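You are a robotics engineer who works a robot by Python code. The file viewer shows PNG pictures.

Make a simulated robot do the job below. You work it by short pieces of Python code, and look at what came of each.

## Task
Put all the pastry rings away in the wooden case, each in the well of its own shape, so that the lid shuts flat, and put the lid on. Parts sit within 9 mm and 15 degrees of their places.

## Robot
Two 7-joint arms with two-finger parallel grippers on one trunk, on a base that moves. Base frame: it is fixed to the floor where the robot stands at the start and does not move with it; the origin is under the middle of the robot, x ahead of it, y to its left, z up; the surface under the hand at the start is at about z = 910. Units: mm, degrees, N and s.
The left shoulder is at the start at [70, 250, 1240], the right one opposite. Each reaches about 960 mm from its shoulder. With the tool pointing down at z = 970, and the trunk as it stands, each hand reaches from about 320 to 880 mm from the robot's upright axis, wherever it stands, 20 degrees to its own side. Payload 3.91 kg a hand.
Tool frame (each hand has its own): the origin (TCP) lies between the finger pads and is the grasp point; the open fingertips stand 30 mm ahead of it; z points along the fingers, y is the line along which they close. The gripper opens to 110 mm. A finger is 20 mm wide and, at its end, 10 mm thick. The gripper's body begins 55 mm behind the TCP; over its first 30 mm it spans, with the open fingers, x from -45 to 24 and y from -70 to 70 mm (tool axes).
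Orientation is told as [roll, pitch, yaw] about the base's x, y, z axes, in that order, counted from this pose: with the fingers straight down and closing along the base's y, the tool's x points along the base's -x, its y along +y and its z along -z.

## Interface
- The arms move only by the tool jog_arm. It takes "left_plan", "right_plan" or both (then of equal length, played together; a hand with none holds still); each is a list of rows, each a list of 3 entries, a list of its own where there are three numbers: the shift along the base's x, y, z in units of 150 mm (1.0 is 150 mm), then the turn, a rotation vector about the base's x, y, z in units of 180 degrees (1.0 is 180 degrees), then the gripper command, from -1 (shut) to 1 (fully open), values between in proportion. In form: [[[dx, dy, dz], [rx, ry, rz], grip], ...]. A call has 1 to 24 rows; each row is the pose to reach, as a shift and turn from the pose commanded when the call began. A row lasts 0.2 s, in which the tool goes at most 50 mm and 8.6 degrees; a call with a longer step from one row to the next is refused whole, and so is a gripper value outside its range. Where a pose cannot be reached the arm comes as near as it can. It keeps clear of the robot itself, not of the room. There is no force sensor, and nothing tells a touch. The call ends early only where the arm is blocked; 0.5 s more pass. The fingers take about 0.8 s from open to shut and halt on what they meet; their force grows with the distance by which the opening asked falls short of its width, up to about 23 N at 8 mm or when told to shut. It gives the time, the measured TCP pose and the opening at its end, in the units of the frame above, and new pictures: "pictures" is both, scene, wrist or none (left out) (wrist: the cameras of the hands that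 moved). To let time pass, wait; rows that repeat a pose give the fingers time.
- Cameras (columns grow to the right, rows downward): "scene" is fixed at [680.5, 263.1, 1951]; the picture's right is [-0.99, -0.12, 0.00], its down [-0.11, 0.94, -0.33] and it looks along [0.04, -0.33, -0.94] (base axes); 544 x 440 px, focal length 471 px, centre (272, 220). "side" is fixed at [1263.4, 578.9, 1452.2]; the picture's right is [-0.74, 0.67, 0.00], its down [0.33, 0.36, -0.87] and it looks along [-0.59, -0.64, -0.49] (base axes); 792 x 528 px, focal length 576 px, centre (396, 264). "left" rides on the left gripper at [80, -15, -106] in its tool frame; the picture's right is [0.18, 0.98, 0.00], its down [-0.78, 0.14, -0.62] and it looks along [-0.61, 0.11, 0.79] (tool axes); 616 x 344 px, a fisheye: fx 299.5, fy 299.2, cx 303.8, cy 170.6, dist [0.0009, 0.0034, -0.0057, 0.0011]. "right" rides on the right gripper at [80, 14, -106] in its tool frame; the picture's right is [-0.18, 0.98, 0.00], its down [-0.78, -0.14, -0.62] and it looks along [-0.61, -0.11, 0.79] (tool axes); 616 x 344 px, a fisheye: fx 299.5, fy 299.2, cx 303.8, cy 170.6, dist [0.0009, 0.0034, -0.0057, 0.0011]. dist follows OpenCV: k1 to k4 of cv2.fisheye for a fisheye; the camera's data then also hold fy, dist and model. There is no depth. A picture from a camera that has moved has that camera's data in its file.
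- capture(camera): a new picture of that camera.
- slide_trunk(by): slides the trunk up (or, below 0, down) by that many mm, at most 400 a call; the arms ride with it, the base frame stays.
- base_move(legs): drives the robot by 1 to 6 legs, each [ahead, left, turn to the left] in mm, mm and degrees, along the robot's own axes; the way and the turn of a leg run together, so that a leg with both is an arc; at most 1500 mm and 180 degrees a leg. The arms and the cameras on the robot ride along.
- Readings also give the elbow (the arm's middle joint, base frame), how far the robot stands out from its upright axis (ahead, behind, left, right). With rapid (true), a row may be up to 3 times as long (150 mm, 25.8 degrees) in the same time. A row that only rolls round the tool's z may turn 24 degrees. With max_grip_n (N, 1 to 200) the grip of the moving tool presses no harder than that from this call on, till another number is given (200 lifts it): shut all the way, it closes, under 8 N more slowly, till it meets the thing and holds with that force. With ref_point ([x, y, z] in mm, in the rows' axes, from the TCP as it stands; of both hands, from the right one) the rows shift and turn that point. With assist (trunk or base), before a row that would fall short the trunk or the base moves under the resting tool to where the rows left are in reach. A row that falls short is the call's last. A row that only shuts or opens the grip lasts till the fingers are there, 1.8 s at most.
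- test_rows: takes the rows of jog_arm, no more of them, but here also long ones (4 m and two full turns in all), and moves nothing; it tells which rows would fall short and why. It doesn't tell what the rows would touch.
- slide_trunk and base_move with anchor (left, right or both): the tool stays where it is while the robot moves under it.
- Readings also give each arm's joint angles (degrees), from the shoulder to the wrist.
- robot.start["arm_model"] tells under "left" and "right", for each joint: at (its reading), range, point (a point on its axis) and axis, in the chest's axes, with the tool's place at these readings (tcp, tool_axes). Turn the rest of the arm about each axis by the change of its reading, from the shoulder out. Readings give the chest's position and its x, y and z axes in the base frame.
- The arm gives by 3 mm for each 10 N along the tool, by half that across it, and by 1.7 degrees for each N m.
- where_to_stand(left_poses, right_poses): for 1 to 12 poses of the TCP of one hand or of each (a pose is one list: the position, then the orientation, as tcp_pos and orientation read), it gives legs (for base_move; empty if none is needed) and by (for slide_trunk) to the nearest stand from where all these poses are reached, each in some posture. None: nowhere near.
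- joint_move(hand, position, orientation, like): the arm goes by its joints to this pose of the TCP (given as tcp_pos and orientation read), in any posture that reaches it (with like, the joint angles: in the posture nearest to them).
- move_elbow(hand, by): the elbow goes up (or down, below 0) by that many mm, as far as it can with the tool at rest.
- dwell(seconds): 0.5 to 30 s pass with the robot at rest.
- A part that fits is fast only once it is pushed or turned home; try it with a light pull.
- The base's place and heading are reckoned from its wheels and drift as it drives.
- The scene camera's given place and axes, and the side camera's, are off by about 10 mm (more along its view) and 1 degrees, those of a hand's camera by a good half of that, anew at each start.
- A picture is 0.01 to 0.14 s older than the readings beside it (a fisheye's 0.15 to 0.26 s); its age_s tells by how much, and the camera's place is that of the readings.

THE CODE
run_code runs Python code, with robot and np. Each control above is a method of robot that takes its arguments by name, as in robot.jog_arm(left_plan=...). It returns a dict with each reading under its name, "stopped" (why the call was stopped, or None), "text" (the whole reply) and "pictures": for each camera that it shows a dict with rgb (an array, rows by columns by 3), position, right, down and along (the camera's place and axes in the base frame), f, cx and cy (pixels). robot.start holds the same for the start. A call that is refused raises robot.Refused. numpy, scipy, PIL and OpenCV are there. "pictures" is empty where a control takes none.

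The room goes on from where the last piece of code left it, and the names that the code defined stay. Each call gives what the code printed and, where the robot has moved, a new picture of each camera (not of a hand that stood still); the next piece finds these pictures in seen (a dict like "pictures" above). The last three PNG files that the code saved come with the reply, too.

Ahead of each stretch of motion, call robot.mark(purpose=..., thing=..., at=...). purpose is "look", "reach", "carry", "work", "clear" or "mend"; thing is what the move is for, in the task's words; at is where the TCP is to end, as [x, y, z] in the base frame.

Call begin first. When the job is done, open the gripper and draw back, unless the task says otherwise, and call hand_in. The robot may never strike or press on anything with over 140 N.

Request:
begin()

```text
The code runs in /workdir/runs/start0.
time_s: 0.0
left_tcp_pos: [565.8, 156.9, 1195.0]
left_orientation: [0.0, 0.0, 0.0]
left_opening: 109.9
left_joint angles: [94.3, 36.3, -73.5, 101.1, -82.7, 107.9, -113.5]
left_elbow: [401.4, 472.2, 1270.0]
right_tcp_pos: [503.1, -389.0, 1215.7]
right_orientation: [0.0, 0.2, 0.0]
right_opening: 109.9
right_joint angles: [89.5, 66.2, -62.8, 108.9, -81.1, 115.2, -135.4]
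right_elbow: [250.0, -608.2, 1245.7]
trunk travel left (down, up): [-675.0, 265.0]
robot x, y, heading: [1.7, 3.2, -0.1]
stands out: [617.0, 290.0, 549.0, 691.0]
chest position: [5.2, -0.6, 1239.7]
chest axes: [[1.0, 0.0, -0.0038], [0.0, 1.0, 0.0008], [0.0038, -0.0008, 1.0]]
at 0 s; pictures: scene, right, left, side
```

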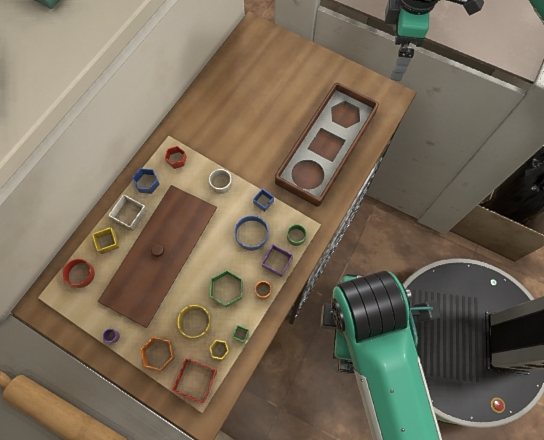

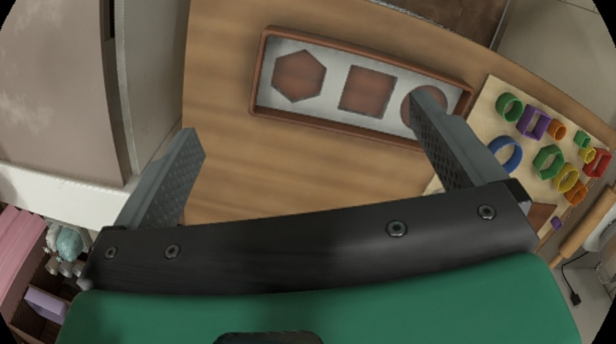

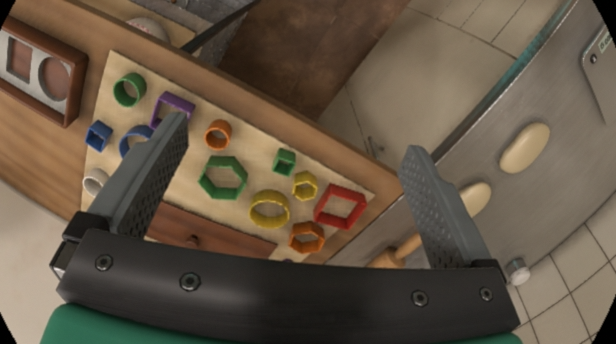

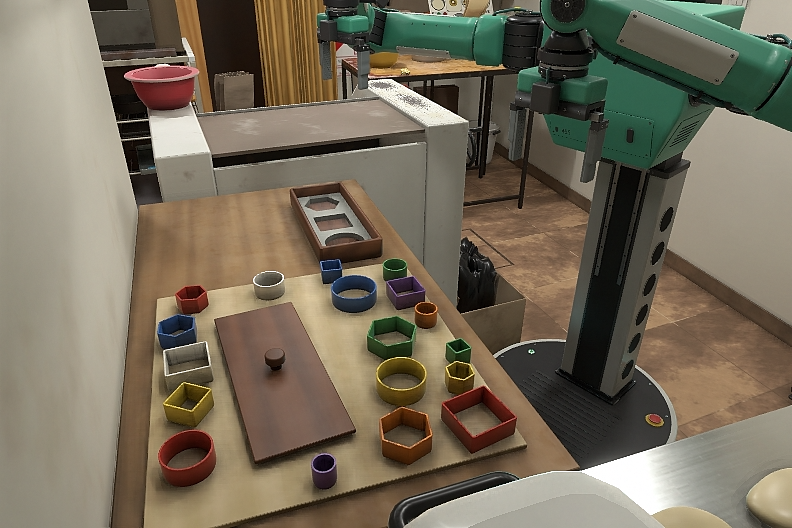

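```python
import numpy as np, cv2, json
from PIL import Image
S=robot.start
print(S.keys())
for k,p in S['pictures'].items():
    print(k,{a:(b if a!='rgb' else b.shape) for a,b in p.items()})
print(S['arm_model'])
print(S['text'])
def up(img,box,s,name):
    x0,y0,x1,y1=box
    c=img[y0:y1,x0:x1]
    c=cv2.resize(c,None,fx=s,fy=s,interpolation=cv2.INTER_CUBIC)
    Image.fromarray(c).save(name)
up(S['pictures']['scene']['rgb'],(20,120,340,430),4,'a.png')
up(S['pictures']['side']['rgb'],(130,240,550,528),3,'b.png')
up(S['pictures']['scene']['rgb'],(260,70,400,220),7,'c.png')
```

```text
dict_keys(['stopped', 'text', 'time_s', 'left_tcp_pos', 'left_orientation', 'left_opening', 'left_joint angles', 'left_elbow', 'right_tcp_pos', 'right_orientation', 'right_opening', 'right_joint angles', 'right_elbow', 'trunk travel left (down, up)', 'robot x, y, heading', 'stands out', 'chest position', 'chest axes', 'pictures', 'arm_model'])
scene {'position': array([ 680.5,  263.1, 1951. ]), 'right': array([-0.9931, -0.1175,  0.    ]), 'down': array([-0.1109,  0.9371, -0.3309]), 'along': array([ 0.0389, -0.3286, -0.9437]), 'f': 471.0, 'cx': 272.0, 'cy': 220.0, 'age_s': 0.043, 'rgb': (440, 544, 3)}
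right {'position': array([ 425.6, -374.3, 1321.8]), 'right': array([ 1.774e-01,  9.841e-01, -2.000e-04]), 'down': array([ 0.7766, -0.1398,  0.6143]), 'along': array([ 0.6045, -0.1091, -0.7892]), 'f': 299.5, 'cx': 303.8, 'cy': 170.6, 'fy': 299.2, 'dist': array([ 0.0009,  0.0034, -0.0057,  0.0011]), 'model': 'fisheye', 'age_s': 0.169, 'rgb': (344, 616, 3)}
left {'position': array([ 485.6,  141.2, 1301.1]), 'right': array([-1.779e-01,  9.841e-01, -4.000e-04]), 'down': array([0.7765, 0.1406, 0.6142]), 'along': array([ 0.6045,  0.1089, -0.7891]), 'f': 299.5, 'cx': 303.8, 'cy': 170.6, 'fy': 299.2, 'dist': array([ 0.0009,  0.0034, -0.0057,  0.0011]), 'model': 'fisheye', 'age_s': 0.224, 'rgb': (344, 616, 3)}
side {'position': array([1263.4,  578.9, 1452.2]), 'right': array([-0.7391,  0.6736,  0.    ]), 'down': array([ 0.3321,  0.3643, -0.8701]), 'along': array([-0.5861, -0.6431, -0.493 ]), 'f': 575.6, 'cx': 396.0, 'cy': 264.0, 'age_s': 0.03, 'rgb': (528, 792, 3)}
{'left': {'at': [94.33, 36.25, -73.51, 101.14, -82.75, 107.88, -113.45], 'range': [[-66.0, 170.0], [-23.0, 147.0], [-147.0, 147.0], [2.0, 144.0], [-164.0, 164.0], [-115.0, 115.0], [-172.0, 172.0]], 'point': [[65.3, 175.4, 0.4], [65.3, 251.0, 0.4], [161.8, 322.0, 8.0], [397.7, 472.1, 32.3], [460.3, 377.4, 71.5], [555.2, 157.8, 149.6], [555.5, 157.8, 94.6]], 'axis': [[0.0, -1.0, 0.0008], [-0.0792, 0.0008, 0.9969], [-0.8039, -0.5914, -0.0634], [0.2433, -0.2297, -0.9424], [-0.3773, 0.8726, -0.3101], [0.9171, 0.3985, 0.0057], [-0.0065, 0.0008, 1.0]], 'slides': [False, False, False, False, False, False, False], 'tcp': [556.4, 157.7, -40.4], 'tool_axes': [[-1.0, -0.0006, -0.0065], [-0.0006, 1.0, -0.0008], [0.0065, -0.0008, -1.0]]}, 'right': {'at': [89.53, 66.21, -62.79, 108.88, -81.05, 115.2, -135.39], 'range': [[-66.0, 170.0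], [-23.0, 147.0], [-147.0, 147.0], [2.0, 144.0], [-164.0, 164.0], [-115.0, 115.0], [-172.0, 172.0]], 'point': [[65.3, -173.4, 0.7], [65.3, -249.0, 0.8], [113.7, -358.8, 0.7], [243.0, -607.8, 9.4], [331.8, -547.5, 63.2], [493.2, -387.5, 171.2], [493.6, -387.6, 116.2]], 'axis': [[0.0, -1.0, 0.0008], [-0.0044, -0.0008, -1.0], [0.4034, -0.915, -0.0011], [-0.4145, -0.1838, 0.8913], [0.6413, 0.636, 0.4293], [-0.7023, 0.7118, -0.0054], [0.0066, -0.0011, -1.0]], 'slides': [False, False, False, False, False, False, False], 'tcp': [494.4, -387.7, -18.8], 'tool_axes': [[-1.0, -0.0002, -0.0066], [-0.0002, 1.0, -0.0011], [0.0066, -0.0011, -1.0]]}}
time_s: 0.0
left_tcp_pos: [565.8, 156.9, 1195.0]
left_orientation: [0.0, 0.0, 0.0]
left_opening: 109.9
left_joint angles: [94.3, 36.3, -73.5, 101.1, -82.7, 107.9, -113.5]
left_elbow: [401.4, 472.2, 1270.0]
right_tcp_pos: [503.1, -389.0, 1215.7]
right_orientation: [0.0, 0.2, 0.0]
right_opening: 109.9
right_joint angles: [89.5, 66.2, -62.8, 108.9, -81.1, 115.2, -135.4]
right_elbow: [250.0, -608.2, 1245.7]
trunk travel left (down, up): [-675.0, 265.0]
robot x, y, heading: [1.7, 3.2, -0.1]
stands out: [617.0, 290.0, 549.0, 691.0]
chest position: [5.2, -0.6, 1239.7]
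chest axes: [[1.0, 0.0, -0.0038], [0.0, 1.0, 0.0008], [0.0038, -0.0008, 1.0]]
at 0 s; pictures: a.png, b.png, c.png
```

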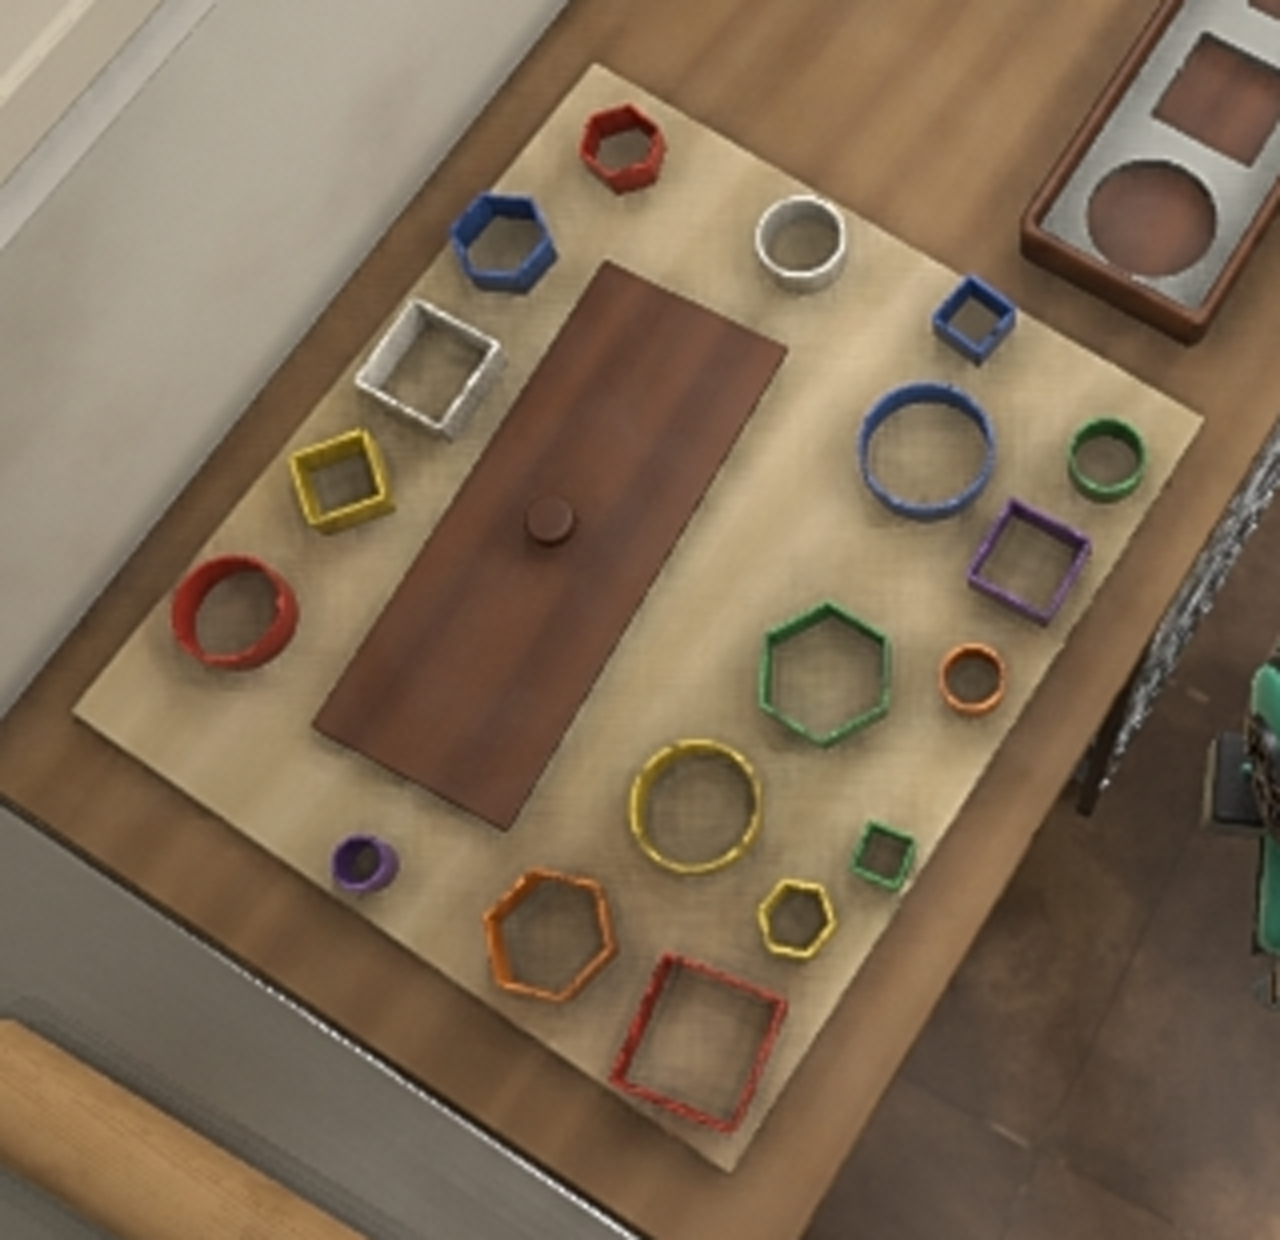

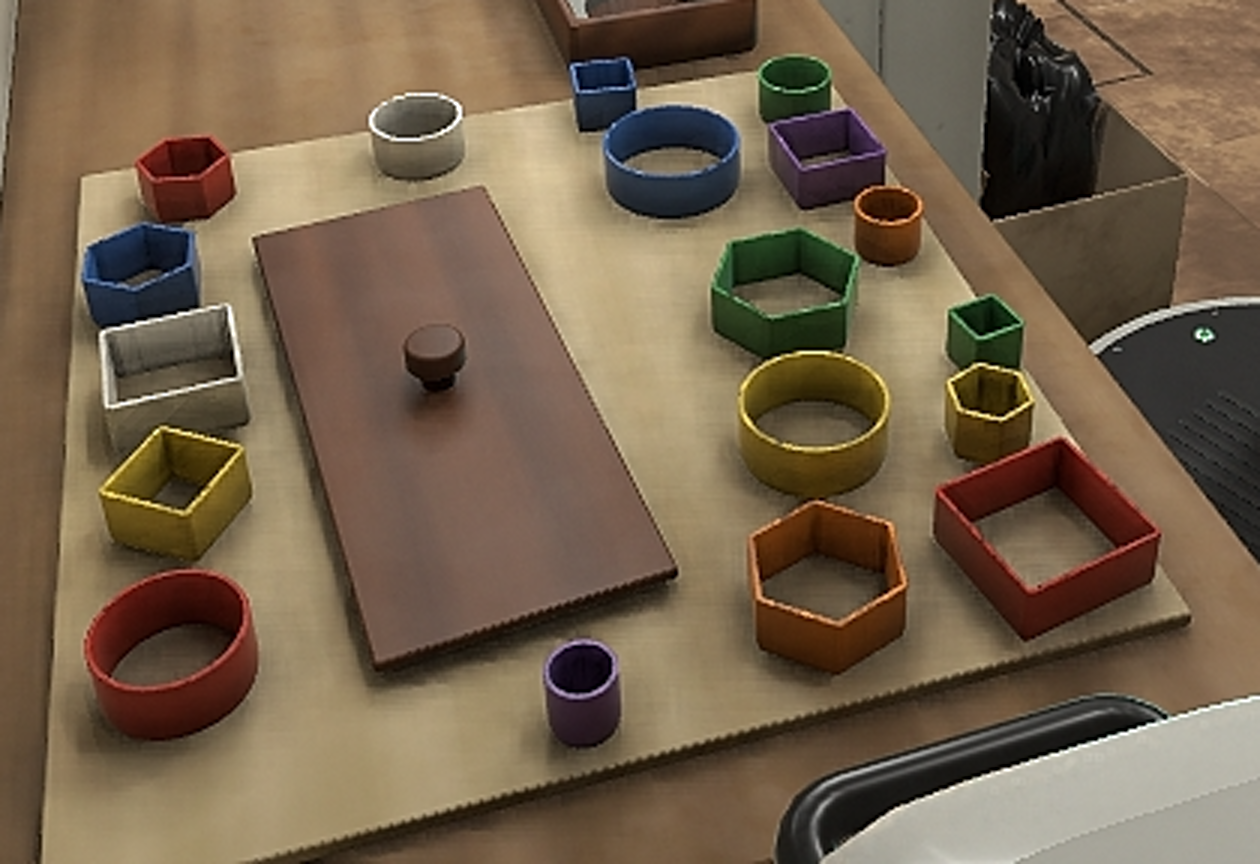

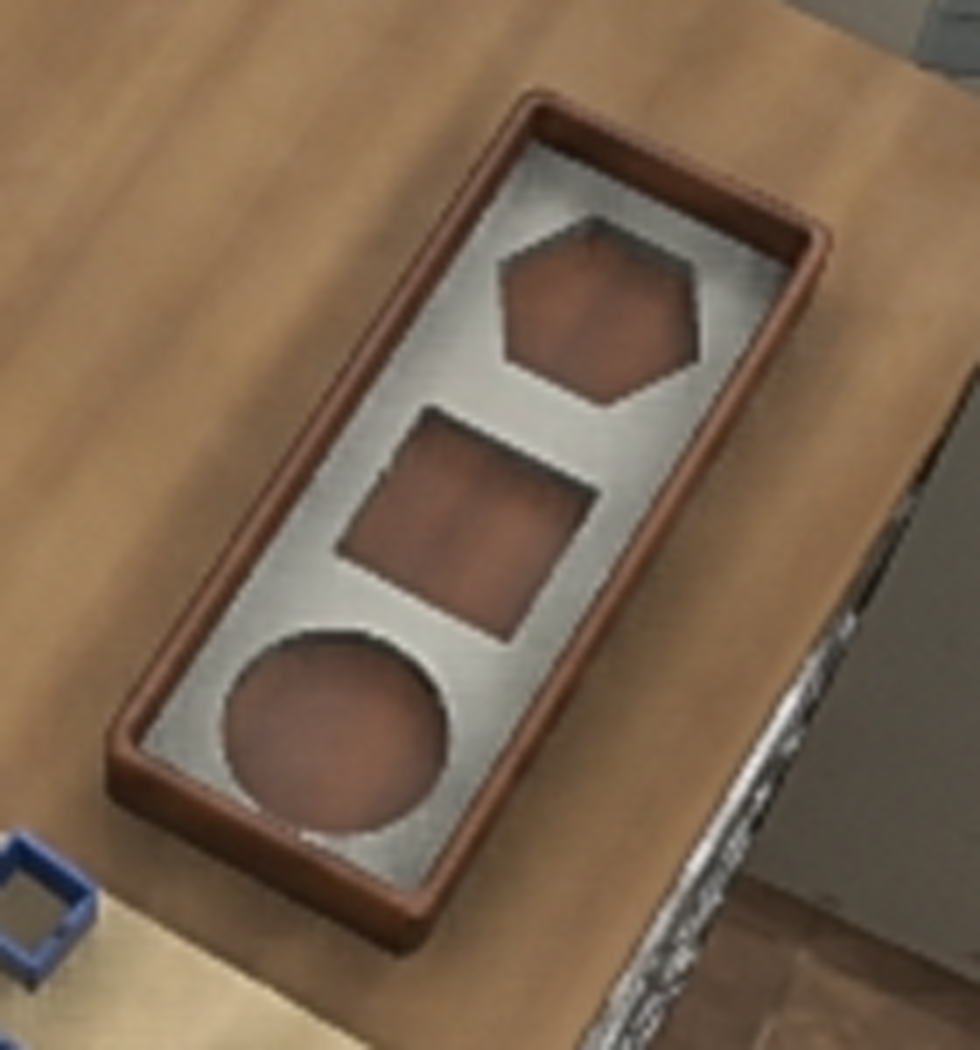

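```python
def avgcap(cam,n=8):
    ims=[];p=None
    for i in range(n):
        r=robot.capture(camera=cam)
        p=r['pictures'][cam]
        ims.append(p['rgb'].astype(np.float32))
    q=dict(p); q['rgb']=np.clip(np.mean(ims,0),0,255).astype(np.uint8); q['flt']=np.mean(ims,0)
    print(cam,'noise',np.std(ims,0).mean(), r['time_s'] if 'time_s' in r else '')
    return q
P0={c:avgcap(c,6) for c in ['scene','side','left','right']}
up(P0['side']['rgb'],(270,170,410,280),8,'a.png')
up(P0['right']['rgb'],(230,10,616,250),3.5,'b.png')
up(P0['left']['rgb'],(0,10,400,280),3.5,'c.png')
```

```text
scene noise 0.6633496 
side noise 0.6661202 
left noise 6.3286486 
right noise 5.4852977
at 0 s; pictures: a.png, b.png, c.png
```

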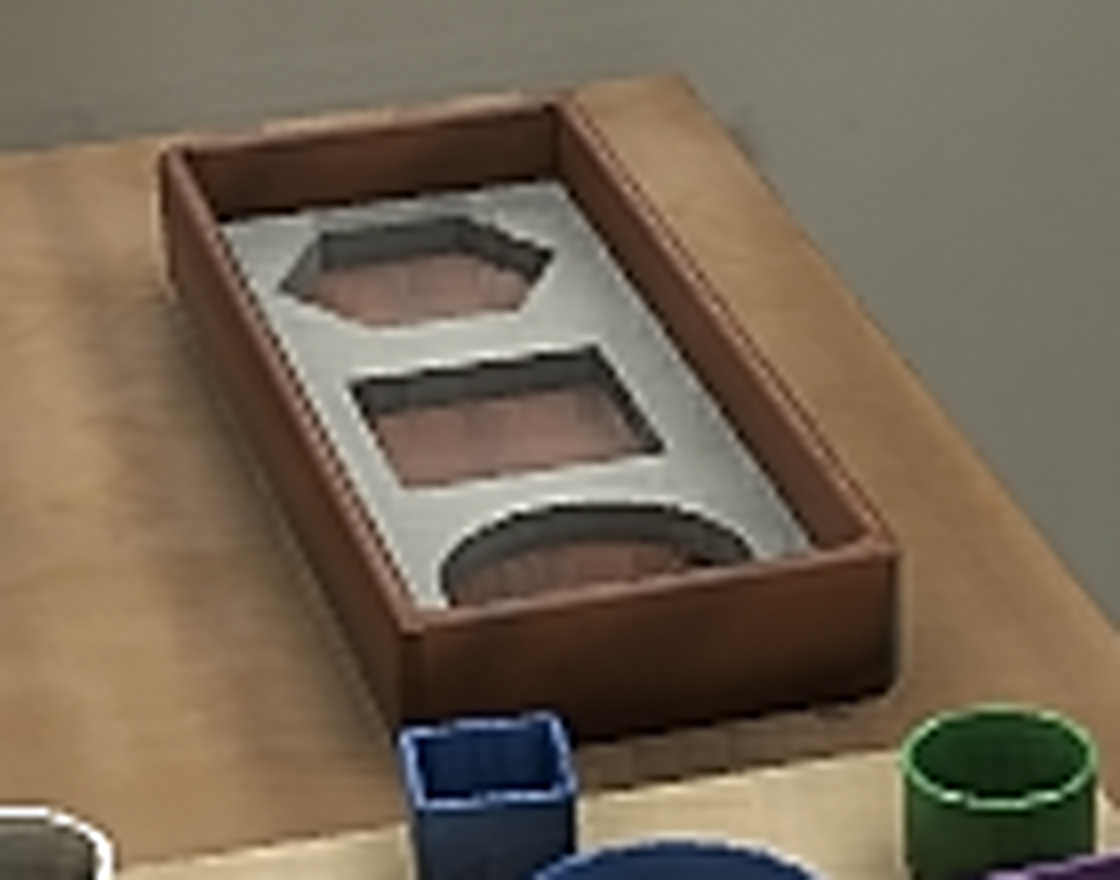

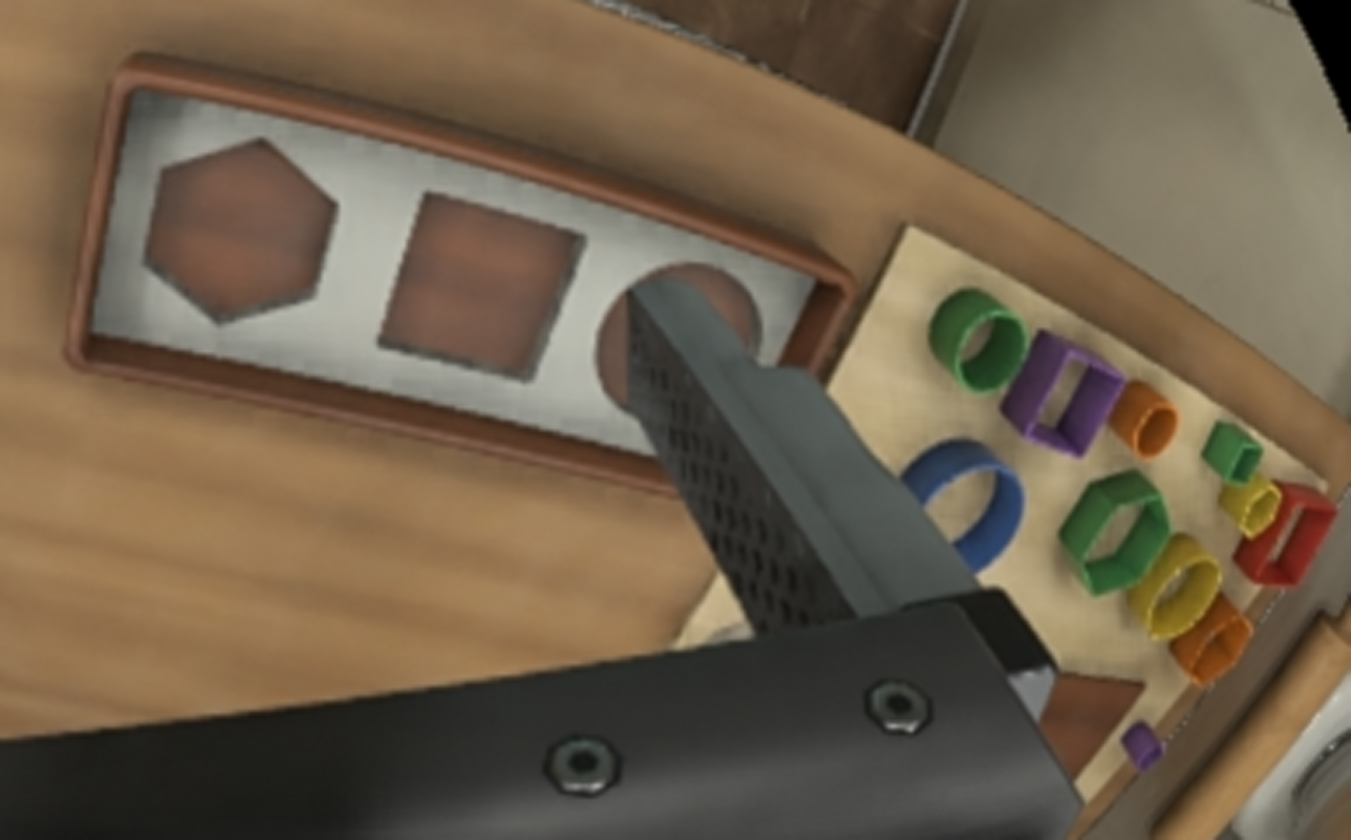

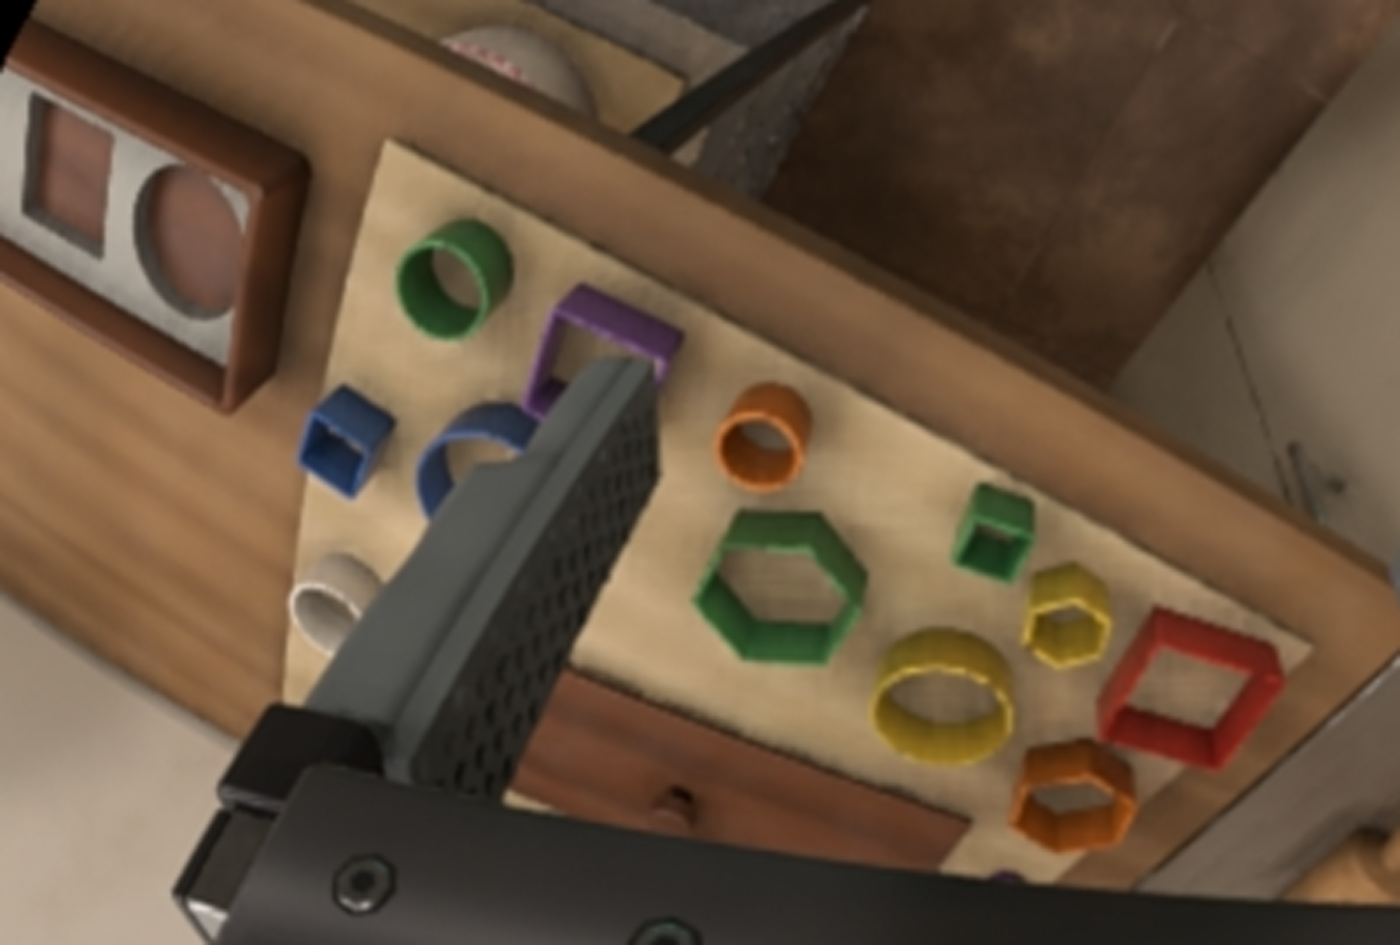

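```python
from scipy.spatial.transform import Rotation as Rot
from scipy.optimize import least_squares
def camRC(p):
    R=np.array([p['right'],p['down'],p['along']],float)
    u,s,vt=np.linalg.svd(R); R=u@vt
    return R,np.array(p['position'],float)
def mkcam(p,d=None):
    R,C=camRC(p)
    c=dict(R=R,C=C,f=p['f'],fy=p.get('fy',p['f']),cx=p['cx'],cy=p['cy'],dist=p.get('dist',None))
    if d is not None: c=adj(c,d)
    return c
def adj(c,d):
    c=dict(c); 
    c['C']=c['C']+c['R'].T@np.asarray(d[:3])
    c['R']=Rot.from_rotvec(np.radians(d[3:6])).as_matrix()@c['R']
    return c
def proj(c,X):
    X=np.asarray(X,float)
    Y=(X-c['C'])@c['R'].T
    if c['dist'] is None:
        return np.stack([c['cx']+c['f']*Y[...,0]/Y[...,2],c['cy']+c['fy']*Y[...,1]/Y[...,2]],-1)
    r=np.hypot(Y[...,0],Y[...,1])+1e-12; th=np.arctan2(r,Y[...,2]); k=c['dist']; t2=th*th
    td=th*(1+t2*(k[0]+t2*(k[1]+t2*(k[2]+t2*k[3]))))
    return np.stack([c['cx']+c['f']*td*Y[...,0]/r,c['cy']+c['fy']*td*Y[...,1]/r],-1)
def ray(c,uv):
    uv=np.asarray(uv,float)
    x=(uv[...,0]-c['cx'])/c['f']; y=(uv[...,1]-c['cy'])/c['fy']
    if c['dist'] is None: d=np.stack([x,y,np.ones_like(x)],-1)
    else:
        td=np.hypot(x,y)+1e-12; th=td.copy(); k=c['dist']
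        for i in range(8):
            t2=th*th; th=td/(1+t2*(k[0]+t2*(k[1]+t2*(k[2]+t2*k[3]))))
        d=np.stack([np.sin(th)*x/td,np.sin(th)*y/td,np.cos(th)],-1)
    d=d@c['R']; return d/np.linalg.norm(d,axis=-1,keepdims=True)
def back(c,uv,z):
    d=ray(c,uv); t=(z-c['C'][2])/d[...,2]; return c['C']+d*t[...,None]
def tri(obs):
    A=np.zeros((3,3));b=np.zeros(3)
    for c,uv in obs:
        d=ray(c,uv);M=np.eye(3)-np.outer(d,d);A+=M;b+=M@c['C']
    X=np.linalg.solve(A,b)
    return X,[np.round(proj(c,X)-uv,1) for c,uv in obs]
def unz(U,off,s): return np.array(off)+(np.array(U,float)+0.5)/s-0.5
CAM0={k:mkcam(P0[k]) for k in P0}
sc={'red_h':(623,143),'blue_h':(501,236),'white_s':(428,363),'yellow_s':(336,478),'red_c':(228,611),'white_c':(800,238),'blue_s':(974,314),'blue_c':(927,446),'green_c':(1107,455),'purple_s':(1029,559),'orange_c':(972,678),'green_h':(824,672),'yellow_c':(694,805),'green_s':(882,855),'yellow_h':(796,919),'orange_h':(547,936),'red_s':(698,1044),'purple_c':(358,864),
'knob':(550,519),'lid0':(607,260),'lid1':(788,348),'lid2':(506,829),'lid3':(313,724),'b0':(594,63),'b1':(1204,415),'b2':(733,1171)}
sd={'red_h':(185,158),'blue_h':(140,255),'white_s':(170,355),'yellow_s':(174,470),'red_c':(168,632),'white_c':(416,116),'blue_s':(602,75),'blue_c':(671,140),'green_c':(794,73),'purple_s':(826,141),'orange_c':(887,205),'green_h':(785,272),'yellow_c':(813,399),'green_s':(986,316),'yellow_h':(989,391),'orange_h':(827,560),'red_s':(1046,514),'purple_c':(581,665),
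'knob':(435,342),'lid0':(252,239),'lid1':(484,185),'lid2':(678,569),'lid3':(375,665),'b0':(81,176),'b2':(1191,615)}
OBS={}
for k in sc: OBS.setdefault(k,{})['scene']=unz(sc[k],(20,120),4)
for k in sd: OBS.setdefault(k,{})['side']=unz(sd[k],(130,240),3)
# case
cs={'sq0':(428,405),'sq1':(600,492),'sq2':(510,643),'sq3':(334,549),'hx0':(596,214),'hx1':(696,263),'hx2':(699,360),'hx3':(604,408),'hx4':(504,358),'hx5':(498,263),'ci':(336,731),'in0':(535,141),'in1':(792,267),'rim0':(537,98),'rim1':(822,238),'rim2':(420,915),'rim3':(119,744)}
for k in cs: OBS.setdefault(k,{})['scene']=unz(cs[k],(260,70),7)
cd={'sq0':(347,381),'sq1':(599,344),'sq2':(668,453),'sq3':(405,490),'hx0':(320,232),'hx1':(463,212),'hx2':(556,257),'hx3':(520,312),'hx4':(372,330),'hx5':(280,290),'in1':(560,180),'rim0':(174,151),'rim1':(566,98),'rim2':(888,545),'rim3':(414,622)}
for k in cd: OBS.setdefault(k,{})['side']=unz(cd[k],(270,170),8)
cr={'sq1':(426,191),'sq2':(587,236),'sq3':(531,382),'sq0':(377,346),'hx1':(161,169),'hx2':(263,137),'hx3':(339,206),'hx4':(317,298),'hx5':(220,325),'hx0':(143,263),'in1':(134,92),'rim1':(127,68),'rim0':(76,355),'rim2':(848,284),'b1':(908,225),'green_c':(995,350),'purple_s':(1085,411),'orange_c':(1158,428),'green_s':(1246,466),'yellow_h':(1264,514),'green_h':(1129,546),'yellow_c':(1187,596),'lid2':(1146,682)}
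for k in cr: OBS.setdefault(k,{})['right']=unz(cr[k],(230,10),3.5)
cl={'b1':(386,139),'b2':(1313,648),'green_c':(443,291),'orange_c':(760,456),'blue_s':(333,456),'green_s':(988,553),'yellow_h':(1068,633),'green_h':(782,606),'yellow_c':(943,713),'orange_h':(1073,809),'red_s':(1193,704),'lid2':(974,819),'rim2':(258,196),'rim3':(228,405),'sq2':(113,131),'sq1':(31,92),'sq0':(22,214),'sq3':(103,259)}
for k in cl: OBS.setdefault(k,{})['left']=unz(cl[k],(0,10),3.5)
for k,o in OBS.items():
    if len(o)>1:
        X,e=tri([(CAM0[c],uv) for c,uv in o.items()]); print(k,np.round(X,1),list(o),e)
```

```text
red_h [ 972.9 -224.2  949.8] ['scene', 'side'] [array([-1.7, -1.9]), array([3.7, 1.3])]
blue_h [1030.6 -154.8  950.8] ['scene', 'side'] [array([-1.3, -1.4]), array([2.9, 1. ])]
white_s [1054.4  -71.7  950.9] ['scene', 'side'] [array([-1. , -1.1]), array([2.4, 0.8])]
yellow_s [1088.     2.7  953.3] ['scene', 'side'] [array([-0.6, -0.6]), array([1.5, 0.4])]
red_c [1128.2   83.3  952.9] ['scene', 'side'] [array([-0.5, -0.5]), array([1.3, 0.4])]
white_c [ 858.7 -175.1  952. ] ['scene', 'side'] [array([-1.7, -2.1]), array([3.6, 1.2])]
blue_s [ 750.8 -146.7  951.6] ['scene', 'side', 'left'] [array([-0.6, -4.8]), array([ 3.3, -0.1]), array([4.5, 0.2])]
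blue_c [768.7 -58.6 952.1] ['scene', 'side'] [array([-1.7, -2.5]), array([3.9, 1.2])]
green_c [660.8 -71.4 948.5] ['scene', 'side', 'right', 'left'] [array([ 1.9, -4.2]), array([5.8, 0.7]), array([-2.5,  6.7]), array([ 5.5, -1.2])]
purple_s [ 6.992e+02 -7.000e-01  9.482e+02] ['scene', 'side', 'right'] [array([ 0.8, -1.7]), array([7.1, 1.6]), array([-2.7,  4.8])]
orange_c [719.7  64.4 948.5] ['scene', 'side', 'right', 'left'] [array([ 2.1, -3.5]), array([6.1, 1.1]), array([-2.6,  6. ]), array([ 4.3, -1.5])]
green_h [799.9  73.  949.1] ['scene', 'side', 'right', 'left'] [array([ 1.6, -2.4]), array([5.9, 1.5]), array([-2.3,  4.6]), array([ 2.6, -0.6])]
yellow_c [854.8 152.1 949.9] ['scene', 'side', 'right', 'left'] [array([ 2.6, -1.7]), array([6.3, 1.6]), array([-2.7,  4.5]), array([2.4, 0. ])]
green_s [753.8 162.6 949.4] ['scene', 'side', 'right', 'left'] [array([ 2.6, -3.4]), array([5.7, 1.4]), array([-2.4,  4.5]), array([ 4. , -0.2])]
yellow_h [793.3 201.7 950.6] ['scene', 'side', 'right', 'left'] [array([ 2.4, -2.5]), array([6.9, 1.5]), array([-2.6,  3.8]), array([2.2, 0.6])]
orange_h [921.5 225.1 950.3] ['scene', 'side', 'left'] [array([ 1.1, -2.6]), array([2.9, 3.3]), array([0.4, 1.8])]
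red_s [835.9 267.  947.8] ['scene', 'side', 'left'] [array([ 1.3, -3. ]), array([4.7, 3.7]), array([-0.5,  2.5])]
purple_c [1026.   205.2  959. ] ['scene', 'side'] [array([-0.6, -1. ]), array([2.2, 0.6])]
knob [965.1  12.2 959.8] ['scene', 'side'] [array([-1. , -1.3]), array([2.6, 0.8])]
lid0 [ 972.4 -155.4  932.3] ['scene', 'side'] [array([-1.5, -1.7]), array([3.3, 1.1])]
lid1 [ 857.2 -112.3  935.9] ['scene', 'side'] [array([-1.5, -2. ]), array([3.4, 1.1])]
lid2 [954.8 176.5 933.3] ['scene', 'side', 'right', 'left'] [array([ 2.3, -0.8]), array([4.8, 2.2]), array([-1.7,  3.8]), array([ 1.2, -0.4])]
lid3 [1073.6  135.8  937.7] ['scene', 'side'] [array([-0.4, -0.5]), array([1.2, 0.3])]
b0 [1008.8 -289.3  922.6] ['scene', 'side'] [array([-1.7, -1.8]), array([3.6, 1.3])]
b1 [ 604.2 -109.1  921.2] ['scene', 'right', 'left'] [array([ 3. , -3.2]), array([0.3, 5.2]), array([ 6.5, -2.4])]
b2 [812.3 325.7 921.1] ['scene', 'side', 'left'] [array([ 1. , -2.9]), array([5.4, 3.2]), array([-0.9,  2. ])]
sq0 [ 632.6 -361.3  931.5] ['scene', 'side', 'right', 'left'] [array([ 0.2, -5.4]), array([4.9, 0.5]), array([0.3, 7. ]), array([ 5. , -3.3])]
sq1 [ 568.5 -334.   932. ] ['scene', 'side', 'right', 'left'] [array([ 0.8, -5.6]), array([5. , 0.5]), array([0.3, 8. ]), array([ 5.2, -3.1])]
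sq2 [ 594.8 -271.2  930.8] ['scene', 'side', 'right', 'left'] [array([ 0.9, -5.2]), array([5.2, 0.2]), array([-0.9,  6.9]), array([ 5.7, -2. ])]
sq3 [ 659.7 -298.1  931.2] ['scene', 'side', 'right', 'left'] [array([ 0.3, -4.5]), array([5. , 0.5]), array([-0.8,  6.6]), array([ 4.8, -2.6])]
hx0 [ 578.2 -449.4  923.5] ['scene', 'side', 'right'] [array([ 0. , -4.3]), array([5.4, 3.6]), array([0.5, 4.8])]
hx1 [ 540.2 -432.8  924.4] ['scene', 'side', 'right'] [array([ 0.4, -4.5]), array([5.2, 3.4]), array([0.9, 5. ])]
hx2 [ 536.3 -392.8  922.4] ['scene', 'side', 'right'] [array([ 0.5, -4.1]), array([5.6, 3.3]), array([0.1, 5.8])]
hx3 [ 568.9 -368.   923.4] ['scene', 'side', 'right'] [array([ 0.5, -3.9]), array([5.3, 3.4]), array([0.1, 5.4])]
hx4 [ 606.9 -383.4  924. ] ['scene', 'side', 'right'] [array([-0. , -3.8]), array([5.7, 3.5]), array([-0.3,  5.2])]
hx5 [ 611.4 -423.7  923.7] ['scene', 'side', 'right'] [array([ 0.3, -4.1]), array([4.9, 3.7]), array([0.7, 4.4])]
in1 [ 505.8 -434.7  925.2] ['scene', 'side', 'right'] [array([ 0.4, -4.5]), array([4.3, 3. ]), array([1.7, 3.8])]
rim0 [ 604.5 -481.5  944.8] ['scene', 'side', 'right'] [array([ 0.1, -4.5]), array([5.4, 4.1]), array([0.7, 5.1])]
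rim1 [ 497.4 -434.4  946.9] ['scene', 'side', 'right'] [array([ 1.2, -4.8]), array([6.1, 3.8]), array([0.7, 8.1])]
rim2 [ 618.3 -158.6  952.7] ['scene', 'side', 'right', 'left'] [array([ 1.1, -5.6]), array([5., 1.]), array([-0.4,  6.9]), array([ 6. , -2.9])]
rim3 [ 726.9 -204.6  955.3] ['scene', 'side', 'left'] [array([-0.8, -4.9]), array([ 3.6, -0.2]), array([4.5, 0.2])]
at 0 s; pictures: none, as the robot has not moved
```

```python
RN=[k for k in sc if k[-2:] in('_h','_s','_c')]
grp={k:'ring' for k in RN}
for k in OBS:
    if k.startswith('lid'): grp[k]='lid'
    elif k in('b0','b1','b2'): grp[k]='board'
    elif k[:2] in('sq','hx','ci','in'): grp[k]='plate'
    elif k.startswith('rim'): grp[k]='rim'
    elif k=='knob': grp[k]='knob'
G=['ring','lid','board','plate','rim','knob']; z0=[950,934,921,928,950,960]
keys=list(OBS); cn=['scene','side','left','right']
x0=np.concatenate([np.zeros(24),z0]+[back(CAM0['scene'],OBS[k]['scene'],z0[G.index(grp[k])])[:2] for k in keys])
sig={'scene':[7,7,12,.7,.7,.7],'side':[7,7,12,.7,.7,.7],'left':[3.5,3.5,5,.4,.4,.4],'right':[3.5,3.5,5,.4,.4,.4]}
def res(x):
    cams={c:adj(CAM0[c],x[6*i:6*i+6]) for i,c in enumerate(cn)}
    r=[x[6*i:6*i+6]/sig[c] for i,c in enumerate(cn)]
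    for j,k in enumerate(keys):
        X=np.r_[x[30+2*j:32+2*j],x[24+G.index(grp[k])]]
        for c,uv in OBS[k].items(): r.append((proj(cams[c],X)-uv)/0.5)
    return np.concatenate(r)
s=least_squares(res,x0,loss='soft_l1'); x=s.x
print(np.round(x[:24].reshape(4,6),2),dict(zip(G,np.round(x[24:30],1))),np.sqrt(np.mean(res(x)[24:]**2))*.5)
PT={k:np.r_[x[30+2*j:32+2*j],x[24+G.index(grp[k])]] for j,k in enumerate(keys)}
for k in PT: print(k,np.round(PT[k],1))
D0={c:x[6*i:6*i+6].copy() for i,c in enumerate(cn)}
CAM={c:adj(CAM0[c],D0[c]) for c in cn}
for nm,uv in dict(near_r=(414,92),near_l=(222,439),far_r=(245,14),far_l=(13,314),left=(179,429)).items(): print(nm,np.round(back(CAM['scene'],uv,910)))
def ortho(c,img,z,xr,yr,s):
    ys=np.arange(yr[1],yr[0],-1/s); xs=np.arange(xr[1],xr[0],-1/s)
    X,Y=np.meshgrid(xs,ys,indexing='ij')
    uv=proj(c,np.stack([X,Y,np.full_like(X,z)],-1)).astype(np.float32)
    return cv2.remap(img,uv[...,0],uv[...,1],cv2.INTER_CUBIC)
Image.fromarray(ortho(CAM['scene'],P0['scene']['rgb'],x[24],(450,1220),(-520,380),1.6)).save('a.png')
```

```text
[[ 2.9   0.37 -3.99 -0.62 -0.3   0.78]
 [ 2.33 -8.05 -4.26  0.31 -0.51 -0.1 ]
 [ 0.58 -4.45  3.54  0.08  0.01 -0.76]
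 [-0.06  5.39  1.59  0.11  0.45  0.04]] {'ring': np.float64(949.8), 'lid': np.float64(932.6), 'board': np.float64(920.9), 'plate': np.float64(931.8), 'rim': np.float64(953.5), 'knob': np.float64(956.9)} 0.39721409529303997
red_h [ 965.1 -230.9  949.8]
blue_h [1022.8 -161.3  949.8]
white_s [1046.7  -77.4  949.8]
yellow_s [1080.1   -3.6  949.8]
red_c [1121.    78.1  949.8]
white_c [ 849.1 -183.3  949.8]
blue_s [ 742.1 -149.9  949.8]
blue_c [757.7 -65.8 949.8]
green_c [655.6 -74.2 949.8]
purple_s [694.2  -6.9 949.8]
orange_c [714.9  60.9 949.8]
green_h [794.2  68.8 949.8]
yellow_c [849.2 147.3 949.8]
green_s [748.5 158.8 949.8]
yellow_h [787.8 197.3 949.8]
orange_h [911.8 221.7 949.8]
red_s [826.7 264.1 949.8]
purple_c [1016.   198.4  949.8]
knob [956.    5.8 956.9]
lid0 [ 964.6 -161.2  932.6]
lid1 [ 847.1 -120.5  932.6]
lid2 [948.8 171.5 932.6]
lid3 [1065.3  130.5  932.6]
b0 [1001.1 -297.7  920.9]
b1 [ 601.9 -114.7  920.9]
b2 [803.5 323.2 920.9]
sq0 [ 627.4 -364.7  931.8]
sq1 [ 563.3 -337.   931.8]
sq2 [ 589.9 -273.7  931.8]
sq3 [ 654.4 -301.1  931.8]
hx0 [ 573.8 -451.7  931.8]
hx1 [ 536.3 -435.7  931.8]
hx2 [ 531.9 -395.3  931.8]
hx3 [ 564.2 -371.2  931.8]
hx4 [ 602.  -386.3  931.8]
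hx5 [ 606.7 -426.7  931.8]
ci [ 646.1 -232.4  931.8]
in0 [ 598.2 -480.1  931.8]
in1 [ 502.9 -438.6  931.8]
rim0 [ 599.5 -483.2  953.5]
rim1 [ 492.5 -436.6  953.5]
rim2 [ 613.4 -161.8  953.5]
rim3 [ 718.3 -208.   953.5]
near_r [ 393. -517.  910.]
near_l [756. 367. 910.]
far_r [ 870. -712.  910.]
far_l [1250.  179.  910.]
left [845. 359. 910.]
at 0 s; pictures: a.png
```

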